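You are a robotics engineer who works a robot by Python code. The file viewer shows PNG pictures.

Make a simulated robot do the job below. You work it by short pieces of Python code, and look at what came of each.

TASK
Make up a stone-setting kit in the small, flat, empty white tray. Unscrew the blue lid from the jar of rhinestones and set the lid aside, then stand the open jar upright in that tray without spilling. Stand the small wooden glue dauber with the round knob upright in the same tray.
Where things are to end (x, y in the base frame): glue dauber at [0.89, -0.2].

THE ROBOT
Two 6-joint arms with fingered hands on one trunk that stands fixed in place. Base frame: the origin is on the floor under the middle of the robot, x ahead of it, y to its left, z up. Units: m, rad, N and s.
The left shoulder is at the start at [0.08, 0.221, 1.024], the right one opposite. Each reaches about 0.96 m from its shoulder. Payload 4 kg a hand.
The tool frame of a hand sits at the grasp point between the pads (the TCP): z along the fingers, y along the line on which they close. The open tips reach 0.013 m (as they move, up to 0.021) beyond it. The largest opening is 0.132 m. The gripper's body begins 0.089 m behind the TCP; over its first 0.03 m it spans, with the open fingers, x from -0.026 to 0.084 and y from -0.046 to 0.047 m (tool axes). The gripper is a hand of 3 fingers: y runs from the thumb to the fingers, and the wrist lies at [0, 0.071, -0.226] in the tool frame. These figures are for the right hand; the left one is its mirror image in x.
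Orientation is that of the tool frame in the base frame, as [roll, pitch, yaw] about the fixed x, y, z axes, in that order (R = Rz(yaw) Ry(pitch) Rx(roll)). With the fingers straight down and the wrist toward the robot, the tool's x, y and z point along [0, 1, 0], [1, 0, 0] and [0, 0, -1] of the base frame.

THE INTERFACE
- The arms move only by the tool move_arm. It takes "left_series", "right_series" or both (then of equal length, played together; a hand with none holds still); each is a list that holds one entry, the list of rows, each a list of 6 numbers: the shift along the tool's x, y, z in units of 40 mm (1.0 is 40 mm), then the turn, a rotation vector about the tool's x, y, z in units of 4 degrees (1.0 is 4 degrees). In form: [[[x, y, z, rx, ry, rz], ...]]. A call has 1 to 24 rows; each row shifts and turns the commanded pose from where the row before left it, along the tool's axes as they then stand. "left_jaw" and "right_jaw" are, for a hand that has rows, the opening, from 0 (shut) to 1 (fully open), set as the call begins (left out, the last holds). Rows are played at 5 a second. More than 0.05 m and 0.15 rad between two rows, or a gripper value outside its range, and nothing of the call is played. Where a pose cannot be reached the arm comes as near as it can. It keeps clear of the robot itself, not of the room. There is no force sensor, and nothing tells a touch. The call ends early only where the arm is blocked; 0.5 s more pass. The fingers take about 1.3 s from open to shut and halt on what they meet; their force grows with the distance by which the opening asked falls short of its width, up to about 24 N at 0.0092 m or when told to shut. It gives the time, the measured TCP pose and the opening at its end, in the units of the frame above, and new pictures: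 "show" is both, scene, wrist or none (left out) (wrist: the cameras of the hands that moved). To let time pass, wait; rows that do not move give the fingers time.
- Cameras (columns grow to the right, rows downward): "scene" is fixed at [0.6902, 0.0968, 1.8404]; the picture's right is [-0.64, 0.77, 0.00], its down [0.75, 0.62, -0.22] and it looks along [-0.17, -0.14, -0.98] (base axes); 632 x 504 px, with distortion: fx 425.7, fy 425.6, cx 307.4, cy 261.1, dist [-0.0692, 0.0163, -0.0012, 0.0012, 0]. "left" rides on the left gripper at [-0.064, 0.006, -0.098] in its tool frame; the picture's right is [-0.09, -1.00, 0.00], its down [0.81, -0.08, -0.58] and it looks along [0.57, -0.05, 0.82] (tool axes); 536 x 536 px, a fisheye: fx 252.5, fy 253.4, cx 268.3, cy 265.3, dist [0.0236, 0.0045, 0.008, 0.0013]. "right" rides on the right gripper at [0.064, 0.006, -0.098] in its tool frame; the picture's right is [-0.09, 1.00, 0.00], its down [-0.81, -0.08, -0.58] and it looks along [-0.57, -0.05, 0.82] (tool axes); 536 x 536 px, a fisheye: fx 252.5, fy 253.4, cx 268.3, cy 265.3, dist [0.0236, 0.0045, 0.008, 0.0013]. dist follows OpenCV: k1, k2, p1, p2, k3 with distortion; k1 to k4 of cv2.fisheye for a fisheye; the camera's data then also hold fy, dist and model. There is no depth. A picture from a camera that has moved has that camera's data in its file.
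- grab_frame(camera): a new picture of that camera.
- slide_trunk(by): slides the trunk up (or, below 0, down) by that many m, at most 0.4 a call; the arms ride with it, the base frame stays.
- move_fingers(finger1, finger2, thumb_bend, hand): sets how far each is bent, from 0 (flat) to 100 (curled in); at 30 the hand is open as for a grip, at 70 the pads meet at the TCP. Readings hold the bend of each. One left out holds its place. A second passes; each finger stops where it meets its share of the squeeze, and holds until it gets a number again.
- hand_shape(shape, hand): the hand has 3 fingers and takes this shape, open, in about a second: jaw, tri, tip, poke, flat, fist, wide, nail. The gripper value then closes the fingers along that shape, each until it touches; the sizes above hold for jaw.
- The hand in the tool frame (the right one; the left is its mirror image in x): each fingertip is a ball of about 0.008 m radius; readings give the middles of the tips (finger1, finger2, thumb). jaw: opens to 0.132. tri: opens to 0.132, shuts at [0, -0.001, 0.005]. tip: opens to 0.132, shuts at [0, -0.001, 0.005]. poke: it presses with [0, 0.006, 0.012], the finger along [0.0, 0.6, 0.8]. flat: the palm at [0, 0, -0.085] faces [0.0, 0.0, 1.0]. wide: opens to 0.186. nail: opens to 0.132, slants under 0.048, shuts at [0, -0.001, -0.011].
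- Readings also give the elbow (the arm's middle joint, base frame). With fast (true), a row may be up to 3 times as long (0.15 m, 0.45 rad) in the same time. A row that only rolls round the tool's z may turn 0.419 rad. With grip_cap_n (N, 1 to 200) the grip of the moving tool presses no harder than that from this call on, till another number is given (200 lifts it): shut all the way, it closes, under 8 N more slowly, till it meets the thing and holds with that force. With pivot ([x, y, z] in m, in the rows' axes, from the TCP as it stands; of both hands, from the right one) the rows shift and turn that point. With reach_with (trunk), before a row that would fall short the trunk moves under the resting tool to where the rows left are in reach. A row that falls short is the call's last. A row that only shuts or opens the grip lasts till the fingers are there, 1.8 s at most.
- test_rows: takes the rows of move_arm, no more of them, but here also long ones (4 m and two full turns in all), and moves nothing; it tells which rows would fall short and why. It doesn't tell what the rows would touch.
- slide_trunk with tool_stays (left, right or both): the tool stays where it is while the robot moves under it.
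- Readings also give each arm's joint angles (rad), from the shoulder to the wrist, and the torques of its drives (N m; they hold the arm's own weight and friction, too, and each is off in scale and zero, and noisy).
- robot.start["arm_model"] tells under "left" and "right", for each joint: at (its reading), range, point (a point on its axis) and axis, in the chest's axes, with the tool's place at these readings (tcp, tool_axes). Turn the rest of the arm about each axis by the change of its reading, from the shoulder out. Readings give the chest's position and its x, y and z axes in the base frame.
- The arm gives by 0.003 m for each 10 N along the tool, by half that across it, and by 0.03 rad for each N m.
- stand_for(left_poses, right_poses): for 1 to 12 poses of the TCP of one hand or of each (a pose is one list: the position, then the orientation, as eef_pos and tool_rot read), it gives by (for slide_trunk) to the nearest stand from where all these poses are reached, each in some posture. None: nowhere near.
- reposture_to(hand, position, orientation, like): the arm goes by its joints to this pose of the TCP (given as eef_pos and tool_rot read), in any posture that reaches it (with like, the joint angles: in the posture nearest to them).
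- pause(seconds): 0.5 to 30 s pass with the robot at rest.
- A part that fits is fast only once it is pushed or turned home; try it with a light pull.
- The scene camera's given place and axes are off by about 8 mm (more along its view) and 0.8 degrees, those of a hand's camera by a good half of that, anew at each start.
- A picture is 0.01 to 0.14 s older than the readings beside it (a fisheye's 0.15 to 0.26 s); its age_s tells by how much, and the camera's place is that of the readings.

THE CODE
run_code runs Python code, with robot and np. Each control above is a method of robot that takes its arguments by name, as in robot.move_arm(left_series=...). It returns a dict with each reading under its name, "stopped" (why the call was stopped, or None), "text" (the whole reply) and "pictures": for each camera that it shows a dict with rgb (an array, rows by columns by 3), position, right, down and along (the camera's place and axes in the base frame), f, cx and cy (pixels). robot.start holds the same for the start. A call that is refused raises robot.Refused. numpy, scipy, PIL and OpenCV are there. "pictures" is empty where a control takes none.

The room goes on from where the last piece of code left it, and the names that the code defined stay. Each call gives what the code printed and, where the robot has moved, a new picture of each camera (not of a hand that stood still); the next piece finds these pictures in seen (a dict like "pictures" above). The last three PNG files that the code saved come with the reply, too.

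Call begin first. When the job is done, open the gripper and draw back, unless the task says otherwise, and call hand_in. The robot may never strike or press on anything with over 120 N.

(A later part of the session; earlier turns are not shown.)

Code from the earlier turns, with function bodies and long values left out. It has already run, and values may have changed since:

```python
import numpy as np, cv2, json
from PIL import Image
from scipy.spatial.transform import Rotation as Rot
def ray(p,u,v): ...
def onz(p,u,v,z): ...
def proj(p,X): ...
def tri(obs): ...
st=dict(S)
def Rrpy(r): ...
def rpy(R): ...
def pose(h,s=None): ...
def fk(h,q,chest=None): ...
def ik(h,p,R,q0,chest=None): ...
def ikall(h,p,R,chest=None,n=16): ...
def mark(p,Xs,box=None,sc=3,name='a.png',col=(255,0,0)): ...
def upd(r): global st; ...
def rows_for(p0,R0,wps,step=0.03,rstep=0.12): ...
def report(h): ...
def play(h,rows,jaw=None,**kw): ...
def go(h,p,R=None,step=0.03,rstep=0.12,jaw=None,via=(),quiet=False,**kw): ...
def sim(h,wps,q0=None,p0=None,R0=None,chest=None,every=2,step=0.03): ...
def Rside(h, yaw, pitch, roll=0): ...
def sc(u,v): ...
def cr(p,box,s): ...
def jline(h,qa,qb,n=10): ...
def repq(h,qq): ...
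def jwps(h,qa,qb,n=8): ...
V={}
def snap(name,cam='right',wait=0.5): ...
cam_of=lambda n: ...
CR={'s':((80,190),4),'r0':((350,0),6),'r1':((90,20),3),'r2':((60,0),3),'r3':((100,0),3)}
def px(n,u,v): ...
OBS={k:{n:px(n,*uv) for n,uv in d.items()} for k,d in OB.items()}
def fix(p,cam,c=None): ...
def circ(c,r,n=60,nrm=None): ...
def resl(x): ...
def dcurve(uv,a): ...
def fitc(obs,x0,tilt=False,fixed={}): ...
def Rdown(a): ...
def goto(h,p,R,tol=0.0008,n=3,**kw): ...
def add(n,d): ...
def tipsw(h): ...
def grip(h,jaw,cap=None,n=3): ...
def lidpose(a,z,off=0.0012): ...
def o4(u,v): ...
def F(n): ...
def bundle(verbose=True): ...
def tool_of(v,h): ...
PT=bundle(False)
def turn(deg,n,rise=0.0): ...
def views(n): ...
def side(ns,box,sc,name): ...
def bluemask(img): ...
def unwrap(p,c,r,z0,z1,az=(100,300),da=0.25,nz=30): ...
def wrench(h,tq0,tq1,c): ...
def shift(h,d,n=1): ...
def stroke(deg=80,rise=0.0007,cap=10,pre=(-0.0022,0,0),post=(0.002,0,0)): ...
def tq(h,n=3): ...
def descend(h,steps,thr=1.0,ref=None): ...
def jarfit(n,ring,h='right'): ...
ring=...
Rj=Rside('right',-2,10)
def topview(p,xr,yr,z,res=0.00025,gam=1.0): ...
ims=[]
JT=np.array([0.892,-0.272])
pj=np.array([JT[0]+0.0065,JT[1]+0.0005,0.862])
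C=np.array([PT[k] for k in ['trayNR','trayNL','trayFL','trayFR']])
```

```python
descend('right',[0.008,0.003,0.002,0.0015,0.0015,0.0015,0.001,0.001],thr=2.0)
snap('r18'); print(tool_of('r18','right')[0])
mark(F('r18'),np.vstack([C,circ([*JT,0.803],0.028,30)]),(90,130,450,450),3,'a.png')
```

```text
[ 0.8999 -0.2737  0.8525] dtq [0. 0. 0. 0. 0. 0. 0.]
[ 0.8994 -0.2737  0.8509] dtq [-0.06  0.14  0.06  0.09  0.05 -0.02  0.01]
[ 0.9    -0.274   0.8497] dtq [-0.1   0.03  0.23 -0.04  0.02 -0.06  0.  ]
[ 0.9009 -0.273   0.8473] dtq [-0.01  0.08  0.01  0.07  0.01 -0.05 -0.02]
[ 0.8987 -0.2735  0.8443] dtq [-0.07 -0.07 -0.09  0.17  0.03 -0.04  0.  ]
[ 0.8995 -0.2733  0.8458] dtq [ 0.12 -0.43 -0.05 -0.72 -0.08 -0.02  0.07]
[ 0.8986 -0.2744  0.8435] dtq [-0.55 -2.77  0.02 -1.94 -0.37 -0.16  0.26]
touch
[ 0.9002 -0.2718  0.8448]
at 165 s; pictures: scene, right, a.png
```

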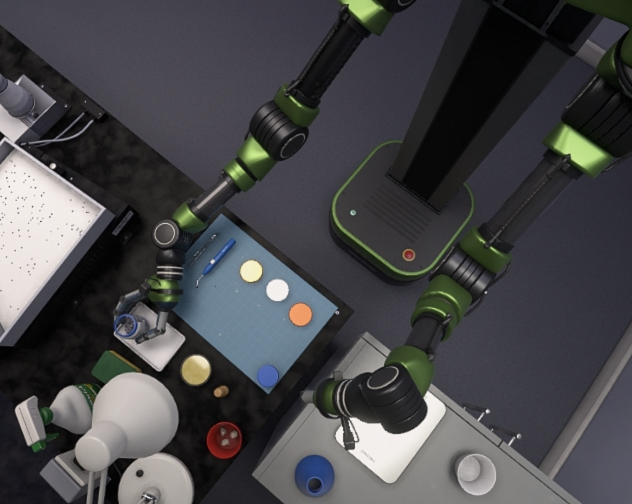

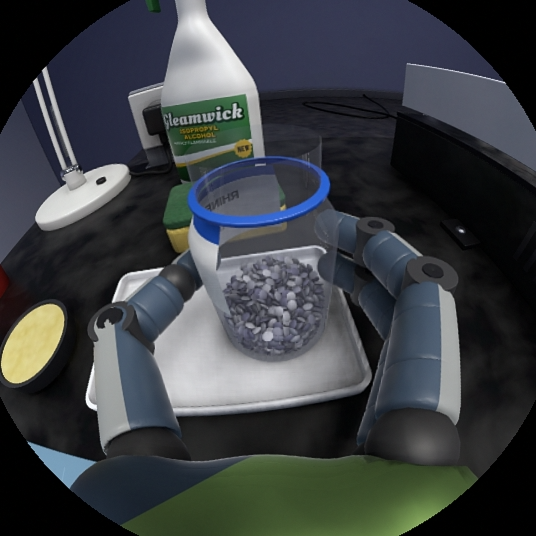

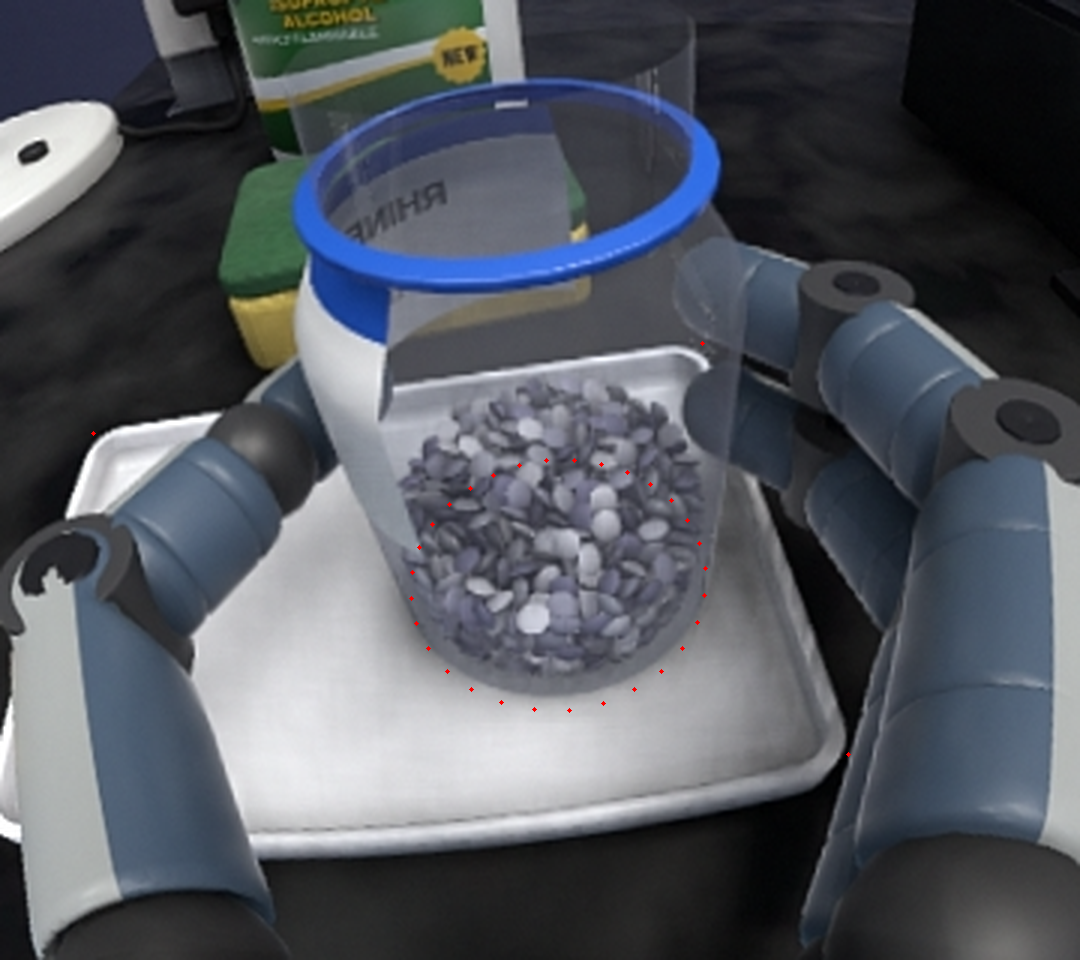

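```python
shift('right',[0,0,0.0006])
grip('right',0.0,4,4)
grip('right',0.47,None,4)
grip('right',0.72,None,4)
snap('r19'); mark(F('r19'),np.vstack([C,circ([*JT,0.803],0.028,30),circ([*JT,0.885],0.025,30)]),(90,130,450,450),3,'a.png')
```

```text
right gap 0.0501 tips [[0.0119, 0.0318, 0.0052], [-0.0124, 0.0333, 0.0046], [-0.0007, -0.0336, 0.0045]] bend [56.0, 55.0, 55.0] p [0.9, -0.2744, 0.8432]
right gap 0.0614 tips [[0.0118, 0.0392, 0.0049], [-0.0125, 0.0394, 0.0049], [-0.0001, -0.0398, 0.0039]] bend [52.0, 51.0, 51.0] p [0.9, -0.2742, 0.8427]
right gap 0.0941 tips [[0.0122, 0.0553, 0.0049], [-0.0121, 0.0549, 0.005], [0.0003, -0.0575, 0.0042]] bend [41.0, 41.0, 41.0] p [0.8985, -0.2728, 0.8436]
at 170 s; pictures: scene, right, a.png
```

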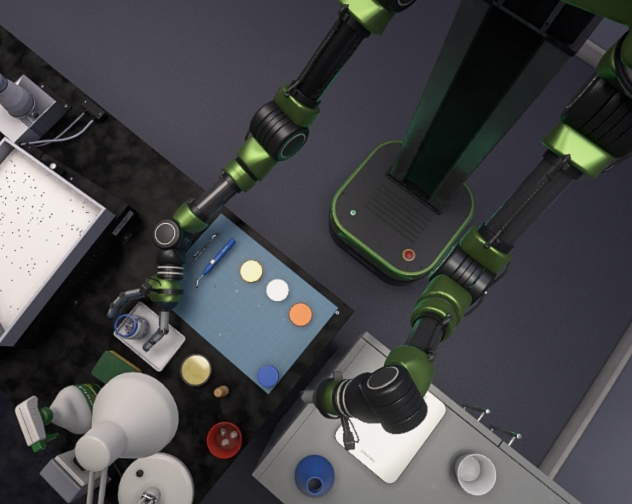

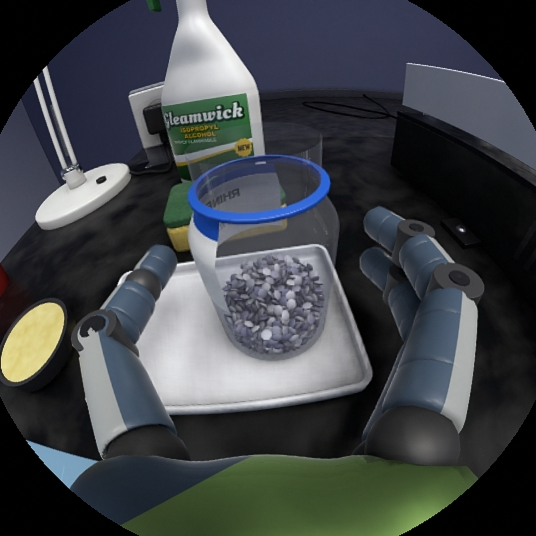

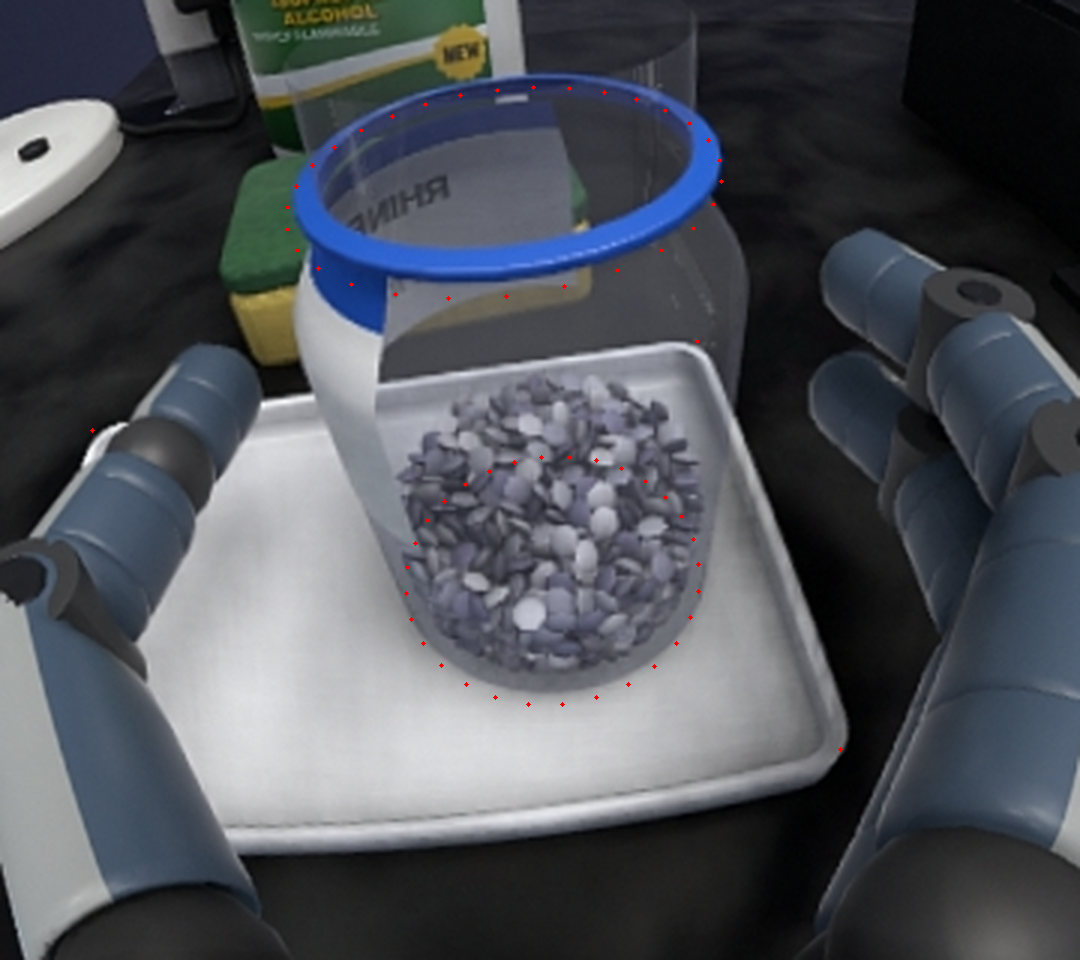

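```python
p,R=pose('right')
go('right',p-0.10*np.array([np.cos(-0.035),np.sin(-0.035),0])+[0,0,0.035],R,step=0.015,via=[(p+[-0.03,0.001,0.008],R)])
snap('r20')
Rd=Rside('right',10,10); dd=np.array([np.cos(np.radians(10)),np.sin(np.radians(10)),0]); D=PT['knob'][:2].copy()
pre=np.array([*D,0.855])-0.075*dd
sim('right',[([0.78,-0.12,0.885],Rside('right',5,10)),(pre,Rd),([*D,0.838],Rd)])
go('right',pre,Rd,via=[([0.78,-0.12,0.885],Rside('right',5,10))],step=0.02,jaw=0.45)
snap('r21'); snap('l12','left',0)
mark(F('r21'),None,(200,120,340,300),6,'a.png'); mark(F('l9'),None,(410,130,536,270),7,'b.png')
```

```text
right p [ 0.8016 -0.2709  0.8804] rpy [ 3.129 -1.403 -0.028] gap 0.0941 q [ 0.223  0.34   0.     1.386  1.285 -0.927  0.403] elbow [ 0.2386 -0.2572  0.9035] chest 1.2446
  err [ 0.003  -0.0016  0.0018] [0. 0. 0.]
0 [ 0.798 -0.246  0.881] q [ 0.18  0.33  1.4   1.27 -0.91  0.42] el [ 0.24 -0.25  0.9 ] wr [ 0.57 -0.31  0.92] 
2 [ 0.791 -0.195  0.883] q [ 0.1   0.3   1.45  1.24 -0.88  0.46] el [ 0.23 -0.24  0.9 ] wr [ 0.57 -0.27  0.92] 
4 [ 0.784 -0.145  0.884] q [ 0.01  0.28  1.48  1.21 -0.85  0.5 ] el [ 0.22 -0.23  0.9 ] wr [ 0.57 -0.23  0.92] 
6 [ 0.784 -0.098  0.878] q [-0.06  0.3   1.44  1.22 -0.81  0.48] el [ 0.23 -0.21  0.9 ] wr [ 0.57 -0.19  0.92] 
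8 [ 0.792 -0.054  0.862] q [-0.13  0.34  1.33  1.26 -0.76  0.41] el [ 0.24 -0.2   0.9 ] wr [ 0.58 -0.16  0.9 ] 
10 [ 0.821 -0.027  0.849] q [-0.16  0.45  1.13  1.36 -0.73  0.28] el [ 0.28 -0.19  0.92] wr [ 0.61 -0.14  0.89] 
12 [ 0.87  -0.019  0.838] q [-0.16  0.66  0.75  1.56 -0.71  0.02] el [ 0.34 -0.18  0.97] wr [ 0.66 -0.13  0.88] 
right p [ 0.794  -0.0311  0.8537] rpy [ 3.123 -1.394  0.191] gap 0.0593 q [-0.161  0.36   0.     1.292  1.279 -0.747  0.382] elbow [ 0.2455 -0.195   0.9071] chest 1.2446
  err [-0.0024  0.0005 -0.0013] [-0.2066  0.0937 -0.1054]
at 177 s; pictures: scene, right, a.png, b.png
```

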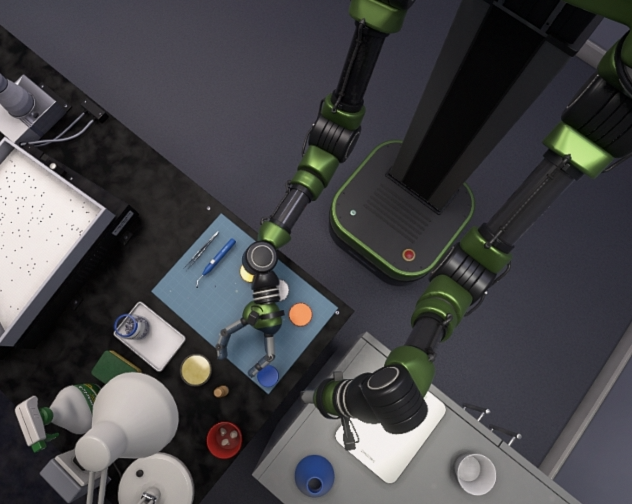

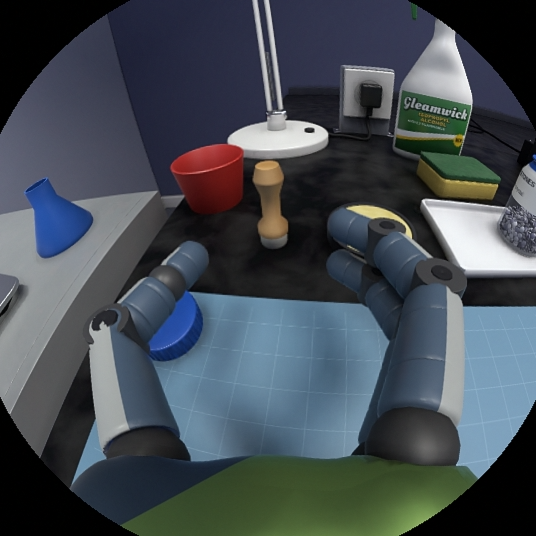

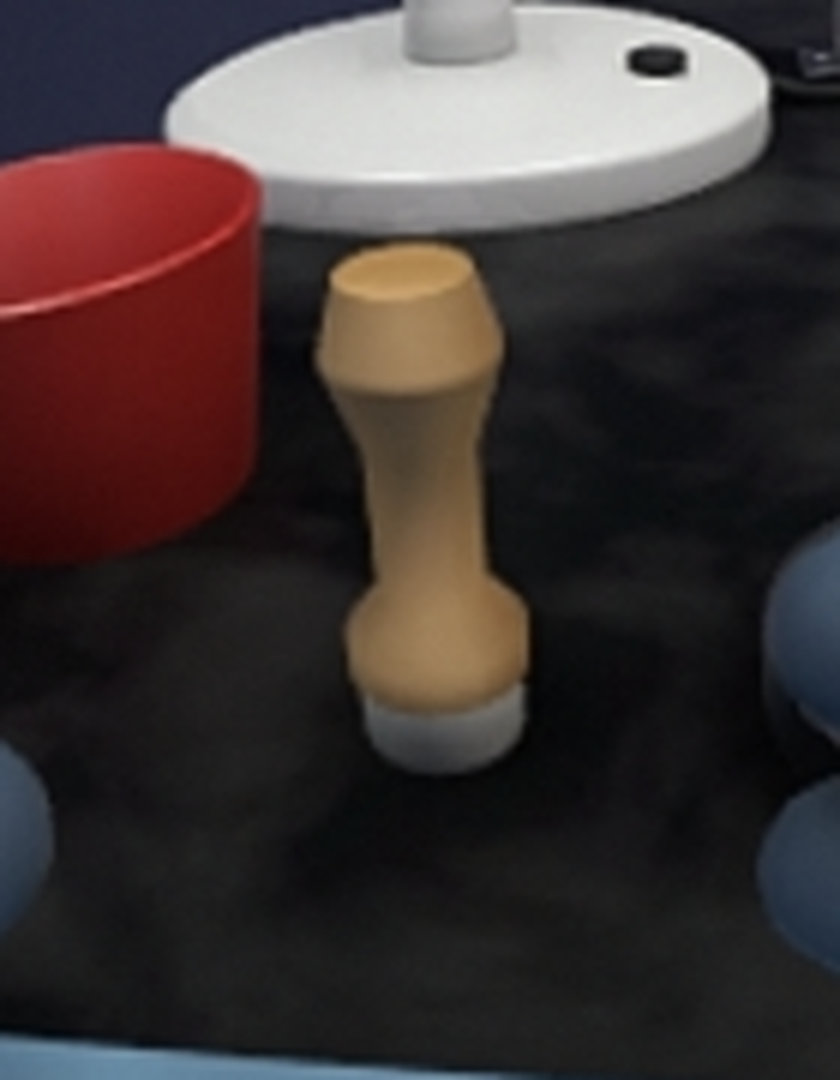

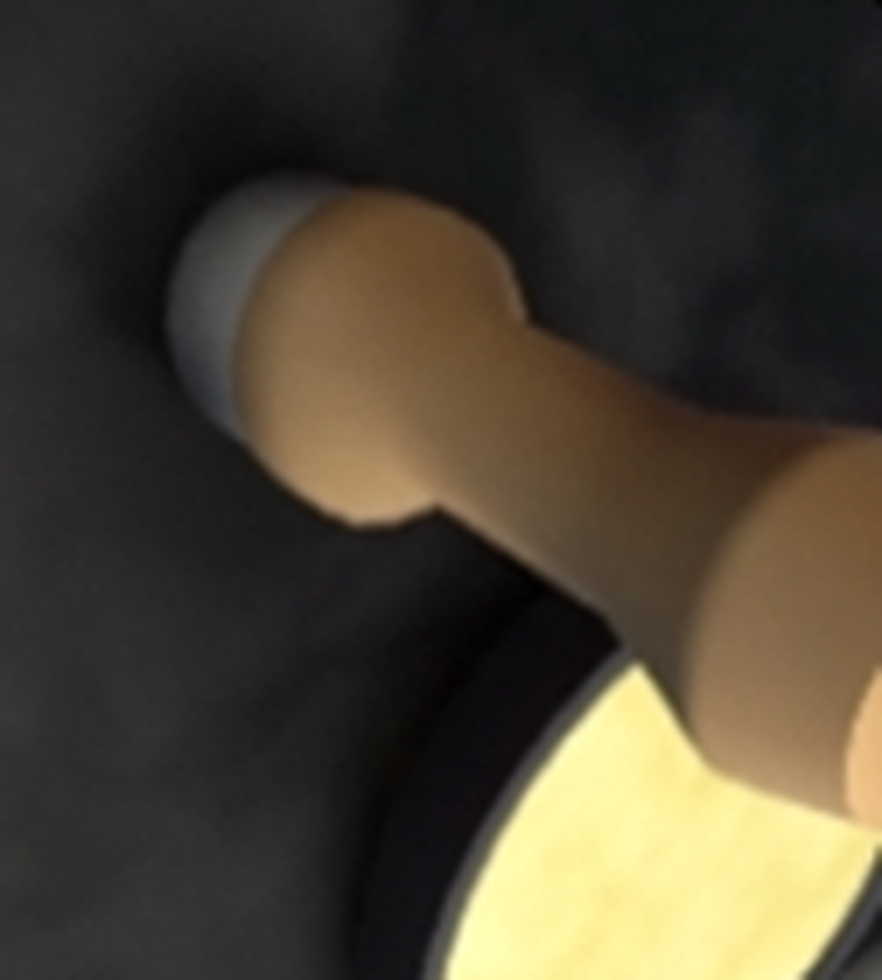

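```python
CR['r21']=((200,120),6); CR['l9']=((410,130),7)
V['l8b']=V['l8']; CR['l8']=((0,0),2); CR['lt3']=((110,110),3)
X,e=tri([(F('r21'),*px('r21',401,271)),(F('l8'),*px('l8',822,312)),(F('l2'),*OBS['knob']['l2']),(F('r6'),*OBS['knob']['r6']),(F('r2'),*OBS['knob']['r2'])]); print(X,np.round(e,4))
b=fitc({'r21':[(367,735),(390,763),(440,773),(490,763),(524,728)],'l9':[(168,320),(185,245),(240,187),(300,175),(190,385)]},[X[0],X[1],0.801,0.011])
D=(X[:2]+b[:2])/2; print(D)
# profile from the outline in r21
c=F('r21'); nrm=np.r_[D-c['position'][:2],0]; nrm/=np.linalg.norm(nrm)
def onplane(u,v):
    o,d=ray(c,*px('r21',u,v)); return o+d*((np.r_[D,0]-o)@nrm)/(d@nrm)
for l,r_ in [((329,278),(474,262)),((316,358),(504,340)),((362,455),(481,445)),((372,530),(485,520)),((378,590),(490,578)),((346,640),(529,622)),((366,725),(525,712))]:
    A,B=onplane(*l),onplane(*r_); print(np.round((A+B)/2,4),round(np.linalg.norm(A-B)/2,4))
```

```text
[ 0.8702 -0.0187  0.8682] [0.0002 0.0011 0.0002 0.0008 0.0009]
[ 0.8704 -0.0188  0.8013  0.0107] [0.1 0.2 0.5 0.1 0.5 0.4 0.5 0.  0.3 0.3]
[ 0.8703 -0.0187]
[ 0.8703 -0.0189  0.8683] 0.0082
[ 0.8703 -0.019   0.8583] 0.0109
[ 0.8704 -0.0192  0.8446] 0.0072
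[ 0.8704 -0.0192  0.8338] 0.0071
[ 0.8703 -0.0192  0.8248] 0.0072
[ 0.8703 -0.0191  0.8173] 0.0121
[ 0.8703 -0.0191  0.8023] 0.011
at 177 s; pictures: none, as the robot has not moved
```

```python
D=np.array([0.8703,-0.0189])
def truepose(h):
    v=robot.grab_frame(camera=h)['pictures'][h]; p1,R1=tool_of(v,h); p2,R2=pose(h)
    return (p1+p2)/2, R2@Rot.from_rotvec(0.5*Rot.from_matrix(R2.T@R1).as_rotvec()).as_matrix()
pd=np.array([*D,0.839])-0.0045*Rd[:,2]+0.0005*Rd[:,1]
go('right',pd-0.025*dd,Rd,step=0.012,jaw=0.33)
p,R=truepose('right'); print(p-(pd-0.025*dd))
shift('right',pd-p,3); p,R=truepose('right'); print('err',p-pd,np.degrees(Rot.from_matrix(R@Rd.T).as_rotvec()))
snap('r22'); snap('s3','scene',0); snap('l13','left',0)
prof=[(0.8682,0.008),(0.8583,0.011),(0.839,0.007),(0.8013,0.011)]
X=np.vstack([tipsw('right')]+[circ([*D,z],r,16) for z,r in prof])
mark(F('r22'),X,(180,160,380,360),5,'a.png'); mark(F('s3'),X,(180,340,280,430),9,'b.png'); mark(F('l13'),X,(420,170,536,300),7,'c.png')
```

```text
right p [ 0.8413 -0.0264  0.8406] rpy [ 3.138 -1.4    0.181] gap 0.0447 q [-0.154  0.522  0.     0.993  1.44  -0.731  0.169] elbow [ 0.2971 -0.1874  0.938 ] chest 1.2446
  err [-0.0001 -0.0019  0.0008] [ 0.003  -0.217   0.1678]
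[ 0.0002 -0.0014  0.0008]
err [0.0001 0.0008 0.002 ] [ 0.0002 -0.0709  0.2193]
at 180 s; pictures: scene, right, a.png, b.png, c.png
```

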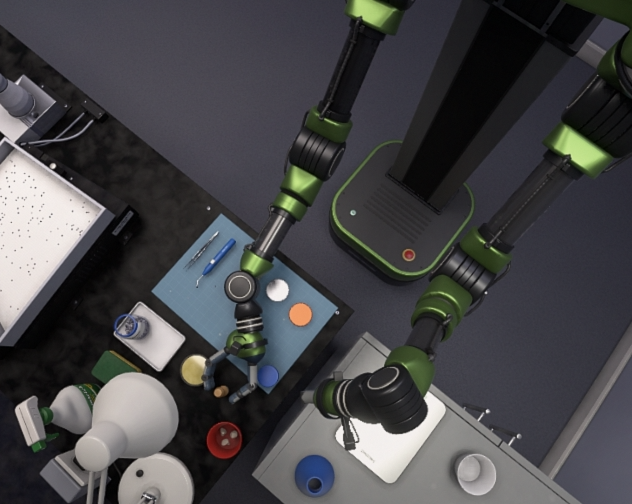

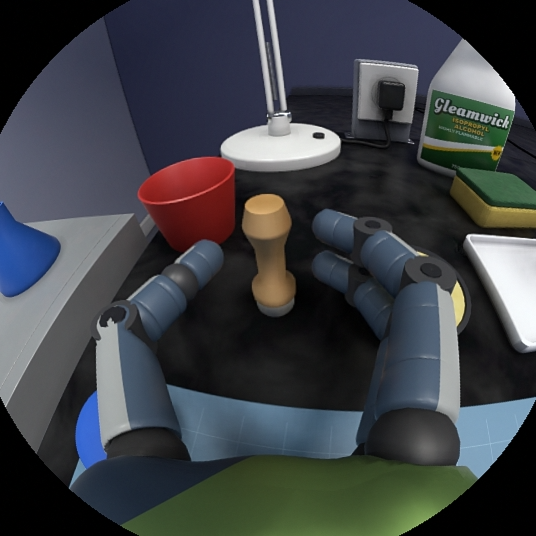

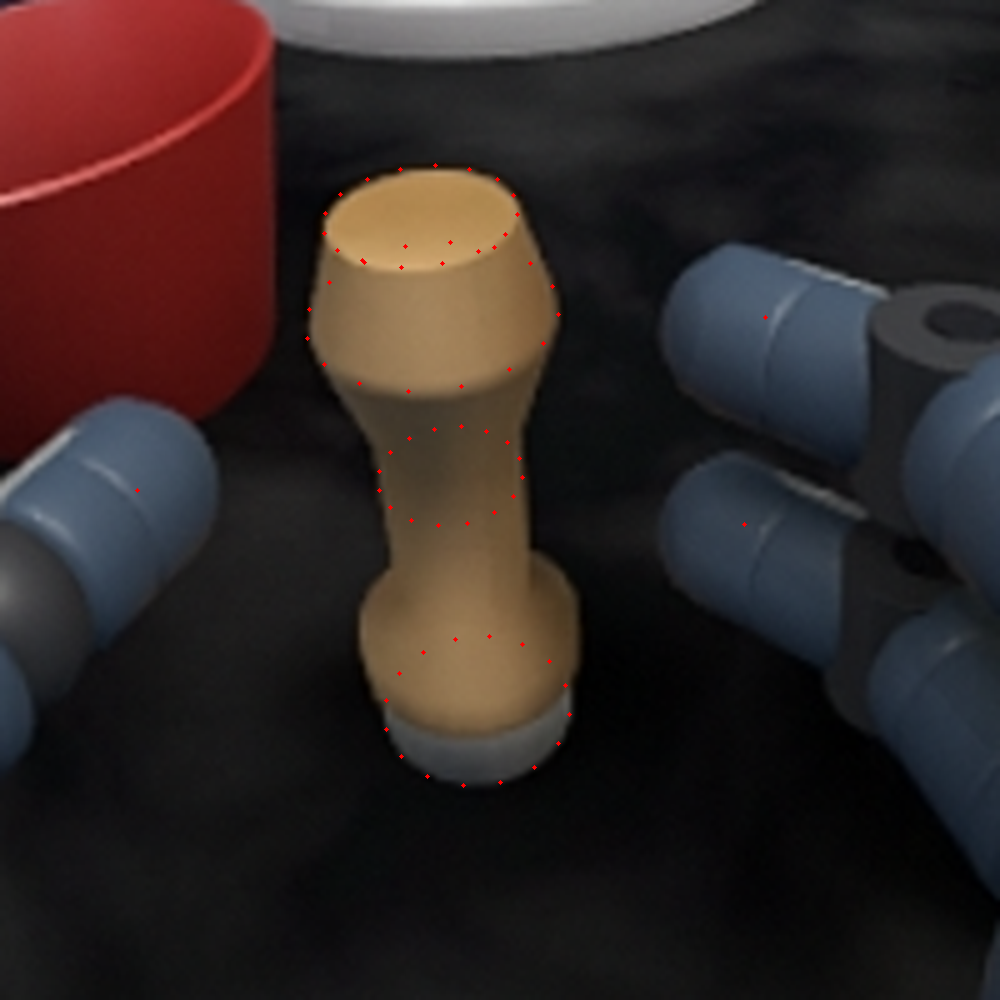

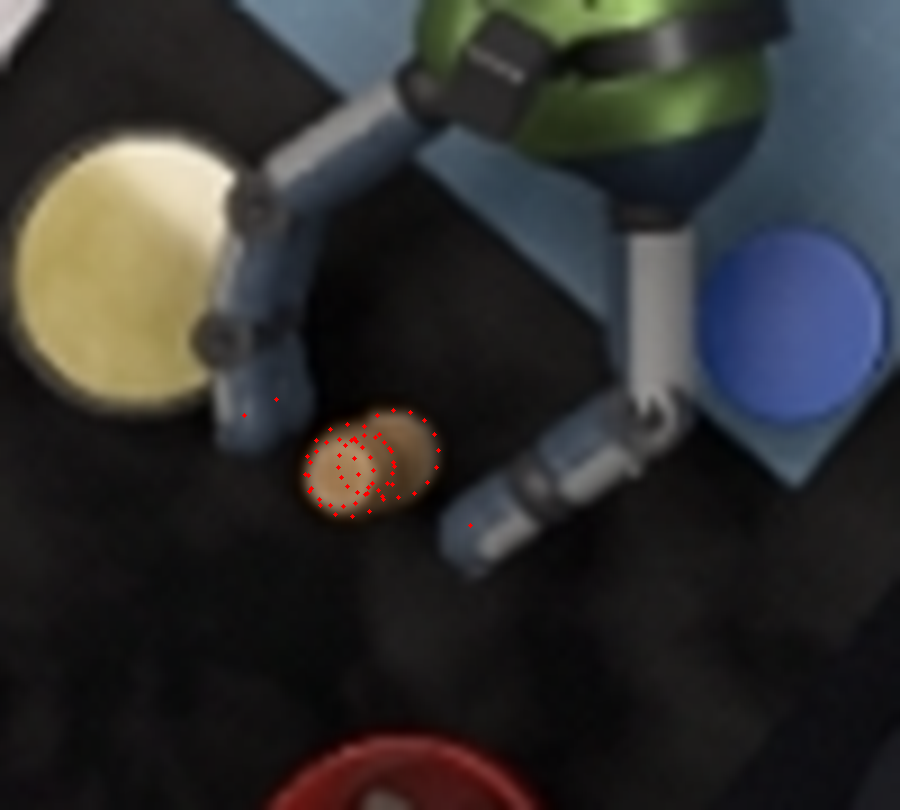

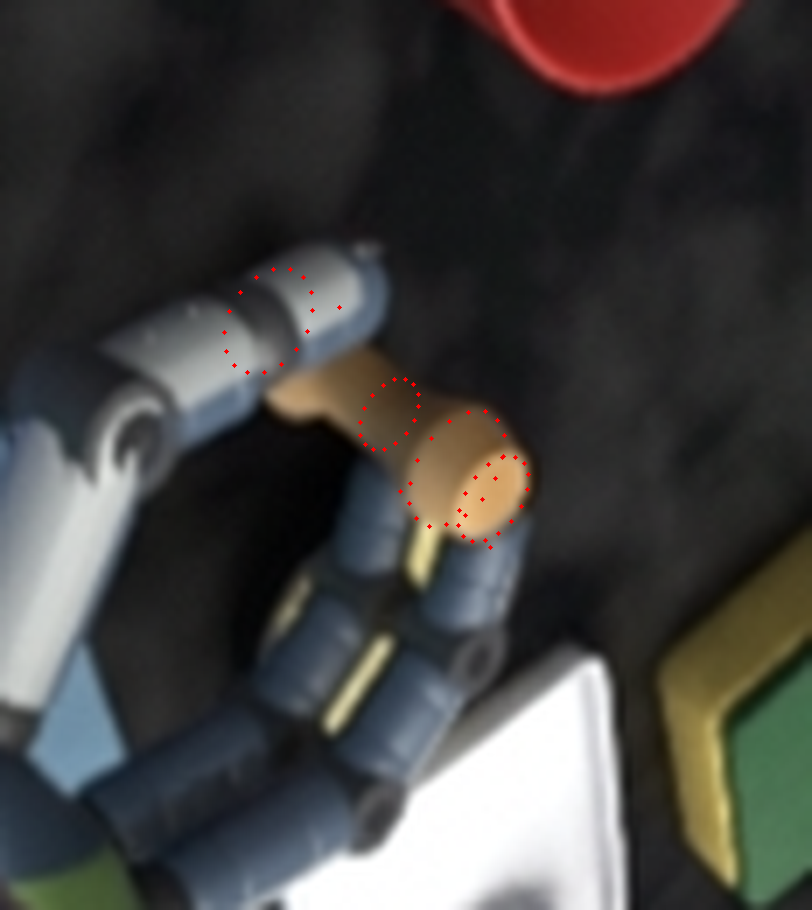

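```python
shift('right',0.0007*Rd[:,1]+[0,0,-0.001])
grip('right',0.21,None,4); snap('r23')
grip('right',0.0,5,8); snap('r24'); snap('l14','left',0); snap('s4','scene',0)
X=np.vstack([tipsw('right')]+[circ([*D,z],r,16) for z,r in prof])
mark(F('r24'),X,(180,160,380,360),5,'a.png'); mark(F('s4'),X,(180,340,280,430),9,'b.png'); mark(F('l14'),X,(420,170,536,300),7,'c.png')
```

```text
right gap 0.0277 tips [[0.012, 0.0226, 0.0053], [-0.0122, 0.021, 0.0046], [0.0, -0.0226, 0.0046]] bend [62.0, 62.0, 62.0] p [0.867, -0.0189, 0.8384]
right gap 0.0119 tips [[0.0114, 0.0147, 0.0047], [-0.013, 0.0141, 0.0057], [0.0, -0.0135, 0.0045]] bend [66.0, 67.0, 67.0] p [0.867, -0.0189, 0.8384]
at 186 s; pictures: scene, right, a.png, b.png, c.png
```

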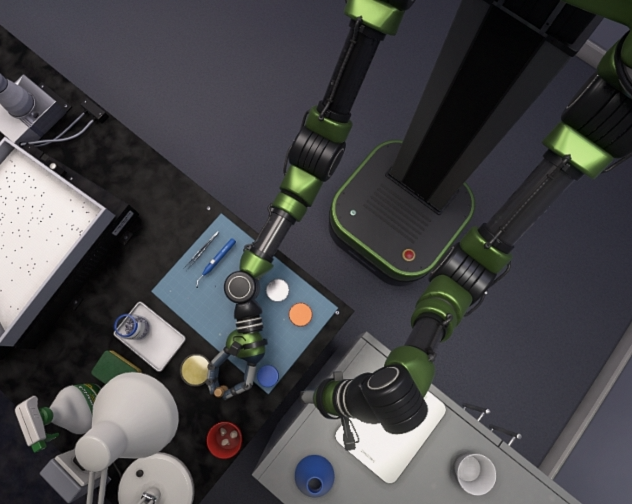

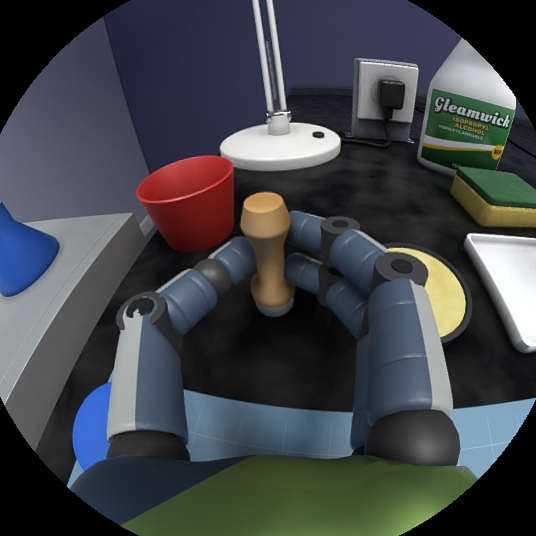

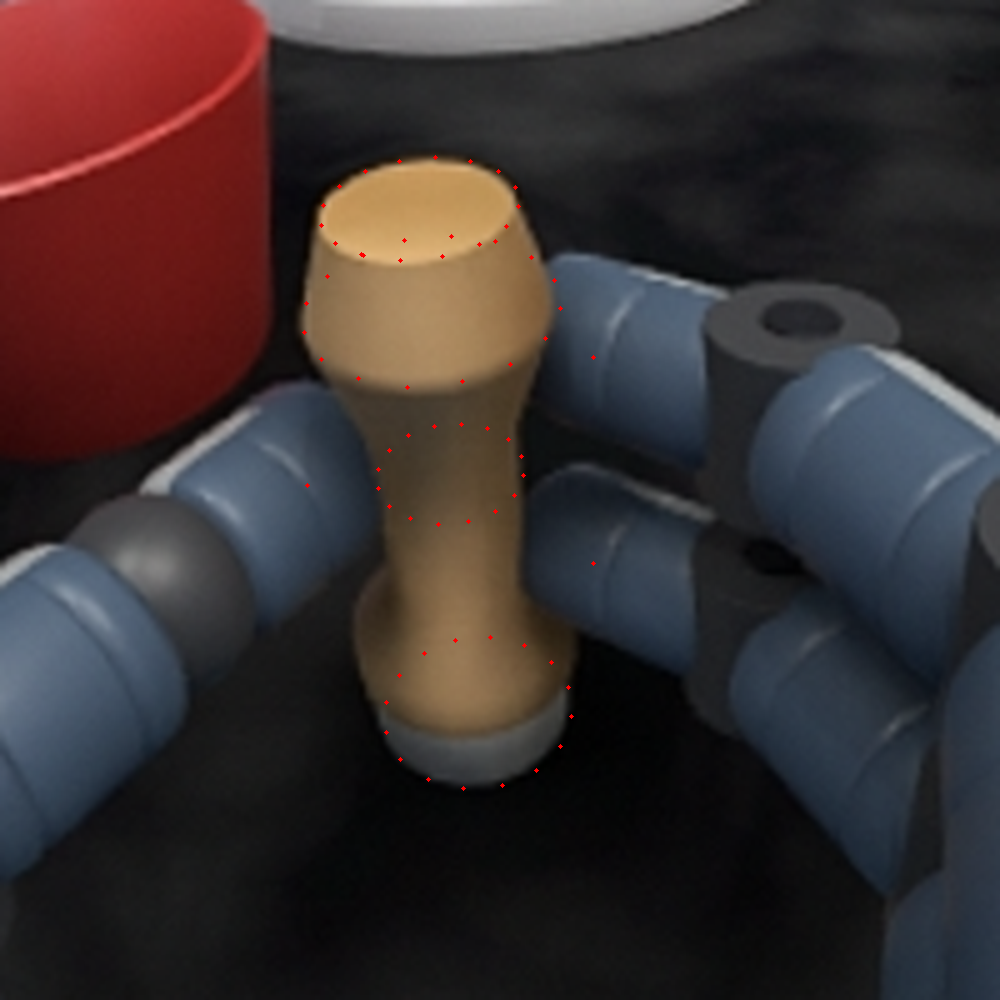

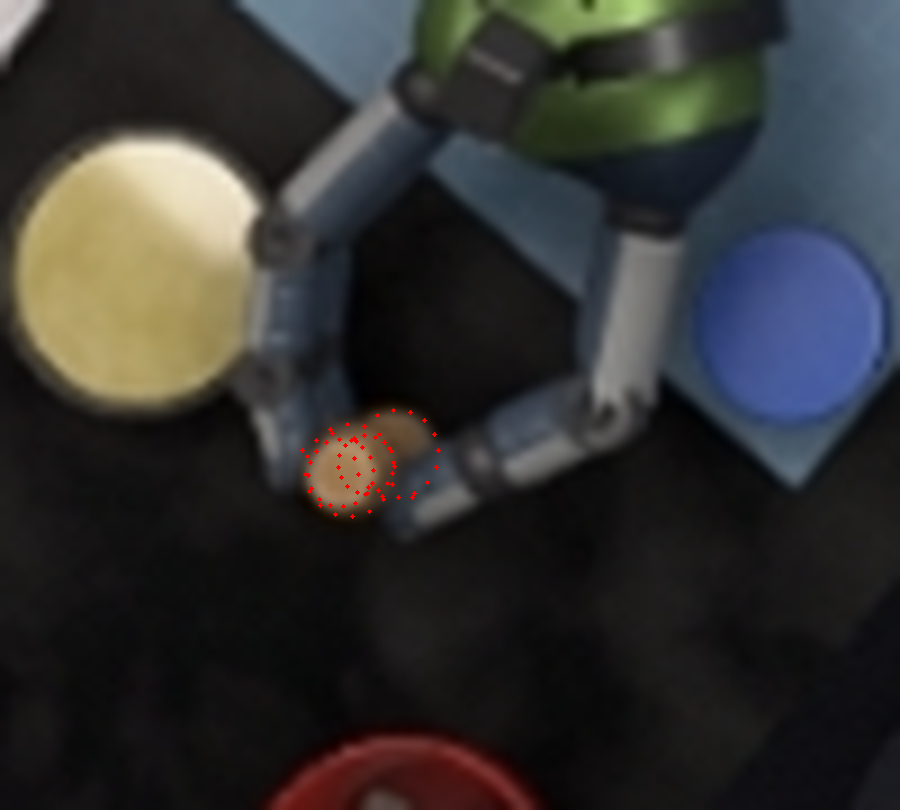

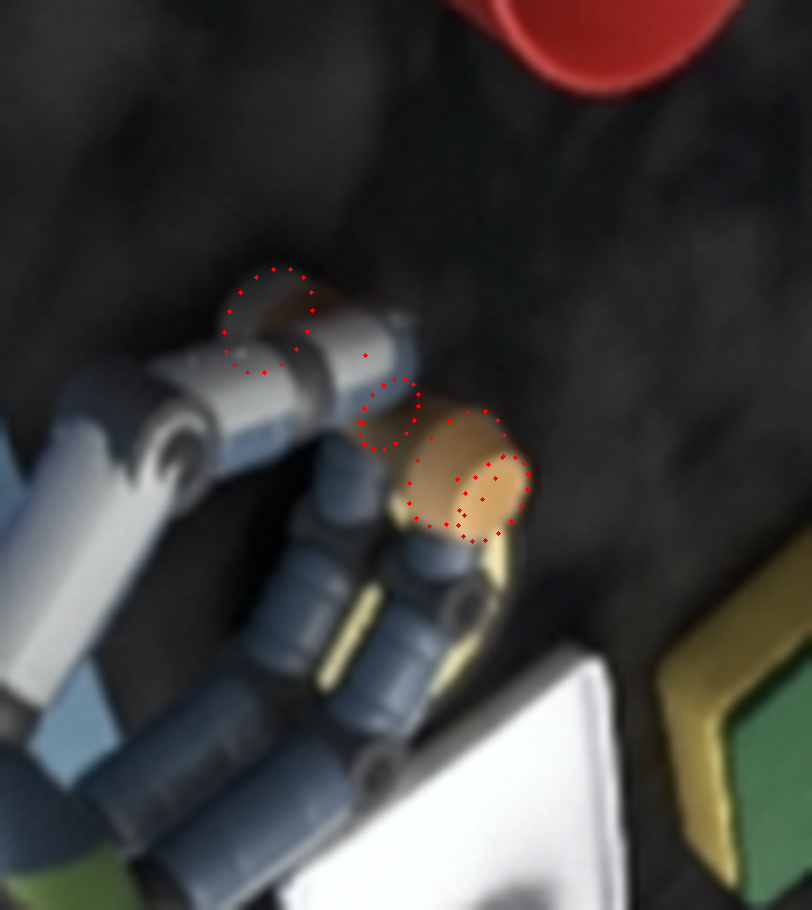

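```python
p0,R0=truepose('right'); DT0=R0.T@(np.r_[D,0.8013]-p0); DA0=R0.T@np.array([0,0,1.]); print(DT0,DA0)
shift('right',[0,0,0.008],2); shift('right',[0,0,0.024],3)
snap('r25'); print(st['right_finger_gap'],st['right_fingertips'])
def dprof(n):
    p,R=tool_of(n,'right'); return np.vstack([circ(p+R@(DT0+DA0*(z-0.8013)),r,16) for z,r in prof])
side(['r24','r25'],(200,180,340,330),4,'a.png')
```

```text
[-0.0369  0.0008  0.0095] [ 0.9852  0.     -0.1717]
0.0119 [[0.0114, 0.0147, 0.0047], [-0.013, 0.0141, 0.0057], [0.0, -0.0135, 0.0045]]
at 189 s; pictures: scene, right, a.png
```

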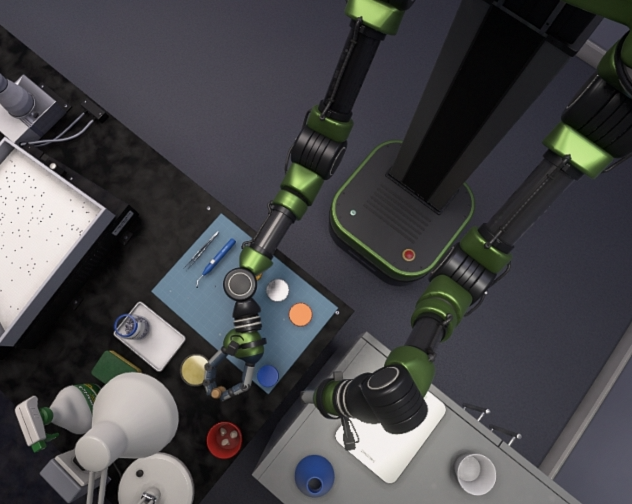

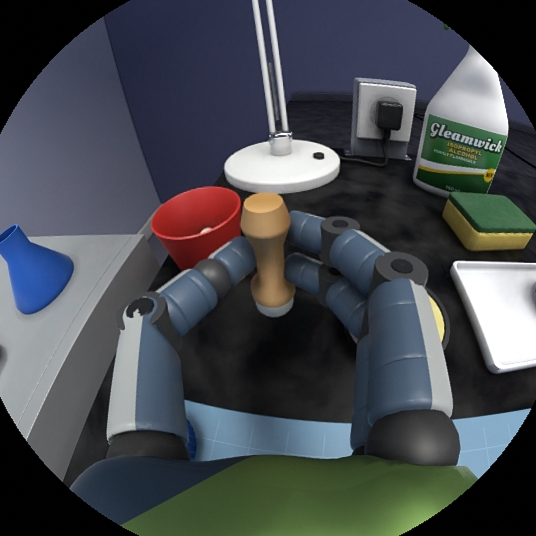

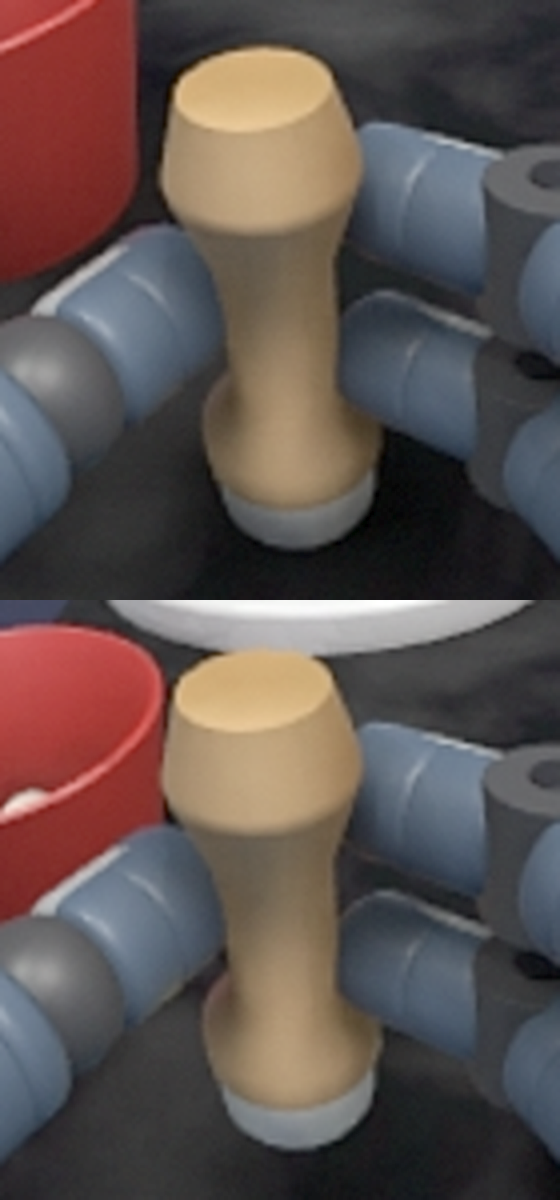

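```python
DTG=np.array([0.89,-0.2])
def dpose(yaw,xy,zb):
    R=Rside('right',yaw,10); return np.r_[xy,zb]-R@DT0,R
for yaw in (-20,-28,-35):
    print('yaw',yaw); d=np.array([np.cos(np.radians(yaw)),np.sin(np.radians(yaw))])
    sim('right',[dpose(0,[0.815,-0.06],0.835),dpose(yaw,DTG-0.08*d,0.835),dpose(yaw,DTG,0.83),dpose(yaw,DTG,0.804)],every=2,step=0.02)
cs4=cr(F('s4'),(90,260),7); mark(F('s4'),None,(90,260,230,390),7,'a.png'); mark(F('r20'),None,(130,60,430,330),4,'b.png')
```

```text
yaw -20
0 [ 0.852 -0.029  0.87 ] q [-0.17  0.54  1.05  1.34 -0.69  0.3 ] el [ 0.3  -0.19  0.94] wr [ 0.64 -0.13  0.91] 
2 [ 0.825 -0.049  0.872] q [-0.17  0.42  1.24  1.21 -0.62  0.46] el [ 0.27 -0.19  0.92] wr [ 0.61 -0.13  0.91] 
4 [ 0.812 -0.078  0.873] q [-0.17  0.36  1.34  1.08 -0.54  0.6 ] el [ 0.25 -0.19  0.91] wr [ 0.59 -0.14  0.91] 
6 [ 0.812 -0.115  0.873] q [-0.15  0.34  1.36  0.96 -0.46  0.72] el [ 0.24 -0.2   0.9 ] wr [ 0.58 -0.15  0.91] 
8 [ 0.812 -0.152  0.873] q [-0.13  0.33  1.38  0.81 -0.39  0.87] el [ 0.24 -0.2   0.9 ] wr [ 0.58 -0.16  0.91] 
10 [ 0.827 -0.176  0.872] q [-0.11  0.37  1.32  0.79 -0.35  0.9 ] el [ 0.25 -0.2   0.91] wr [ 0.59 -0.17  0.91] 
12 [ 0.857 -0.187  0.87 ] q [-0.08  0.46  1.17  0.95 -0.34  0.72] el [ 0.28 -0.21  0.93] wr [ 0.62 -0.18  0.91] 
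14 [ 0.887 -0.198  0.868] q [-0.06  0.56  1.    1.16 -0.32  0.5 ] el [ 0.31 -0.21  0.95] wr [ 0.65 -0.19  0.91] 
16 [ 0.887 -0.198  0.842] q [-0.06  0.58  0.9   1.42 -0.3   0.23] el [ 0.32 -0.21  0.95] wr [ 0.65 -0.19  0.88] 
yaw -28
0 [ 0.852 -0.029  0.87 ] q [-0.17  0.54  1.05  1.34 -0.69  0.3 ] el [ 0.3  -0.19  0.94] wr [ 0.64 -0.13  0.91] 
2 [ 0.825 -0.049  0.872] q [-0.17  0.42  1.24  1.21 -0.62  0.46] el [ 0.27 -0.19  0.92] wr [ 0.61 -0.13  0.91] 
4 [ 0.813 -0.076  0.873] q [-0.18  0.36  1.33  1.05 -0.51  0.63] el [ 0.25 -0.19  0.91] wr [ 0.59 -0.13  0.91] 
6 [ 0.815 -0.11   0.873] q [-0.19  0.35  1.35  0.8  -0.37  0.88] el [ 0.24 -0.19  0.91] wr [ 0.58 -0.12  0.91] 
8 [ 0.816 -0.144  0.873] q [-0.2   0.36  1.33  0.37 -0.28  1.32] el [ 0.25 -0.19  0.91] wr [ 0.58 -0.12  0.91] 
10 [ 0.831 -0.168  0.872] q [-0.18  0.41  1.26  0.15 -0.23  1.54] el [ 0.26 -0.19  0.92] wr [ 0.6  -0.13  0.91] 
12 [ 0.859 -0.183  0.87 ] q [-0.15  0.49  1.12  0.38 -0.19  1.3 ] el [ 0.29 -0.19  0.93] wr [ 0.63 -0.14  0.91] 
14 [ 0.888 -0.198  0.868] q [-0.11  0.59  0.96  0.75 -0.15  0.93] el [ 0.32 -0.19  0.95] wr [ 0.66 -0.16  0.91] 
16 [ 0.888 -0.198  0.842] q [-0.11  0.61  0.85  1.38 -0.1   0.29] el [ 0.33 -0.19  0.96] wr [ 0.66 -0.16  0.88] 
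yaw -35
0 [ 0.852 -0.029  0.87 ] q [-0.17  0.54  1.05  1.34 -0.69  0.3 ] el [ 0.3  -0.19  0.94] wr [ 0.64 -0.13  0.91] 
2 [ 0.825 -0.049  0.872] q [-0.17  0.42  1.24  1.21 -0.62  0.46] el [ 0.27 -0.19  0.92] wr [ 0.61 -0.13  0.91] 
4 [ 0.814 -0.075  0.873] q [-0.2   0.37  1.33  1.02 -0.48  0.66] el [ 0.25 -0.19  0.91] wr [ 0.59 -0.12  0.91] 
6 [ 0.817 -0.106  0.873] q [-0.23  0.37  1.32  0.6  -0.31  1.08] el [ 0.25 -0.18  0.91] wr [ 0.58 -0.11  0.91] 
8 [ 0.821 -0.136  0.873] q [-0.25  0.41  1.27 -0.24 -0.24  1.92] el [ 0.26 -0.18  0.92] wr [ 0.59 -0.09  0.91] 
10 [ 0.836 -0.161  0.872] q [-0.24  0.47  1.17 -0.64 -0.25  2.33] el [ 0.28 -0.17  0.93] wr [ 0.61 -0.09  0.91] 
12 [ 0.862 -0.179  0.87 ] q [-0.2   0.54  1.04 -0.62 -0.18  2.31] el [ 0.3  -0.18  0.94] wr [ 0.64 -0.11  0.91] 
14 [ 0.888 -0.198  0.868] q [-0.16  0.63  0.88 -0.69 -0.1   2.38] el [ 0.33 -0.18  0.96] wr [ 0.67 -0.13  0.91] 
16 [ 0.888 -0.198  0.842] q [-0.16  0.65  0.79 -1.53 -0.06  3.  ] el [ 0.33 -0.18  0.97] wr [ 0.66 -0.13  0.88] ERR 0.068
at 189 s; pictures: a.png, b.png
```

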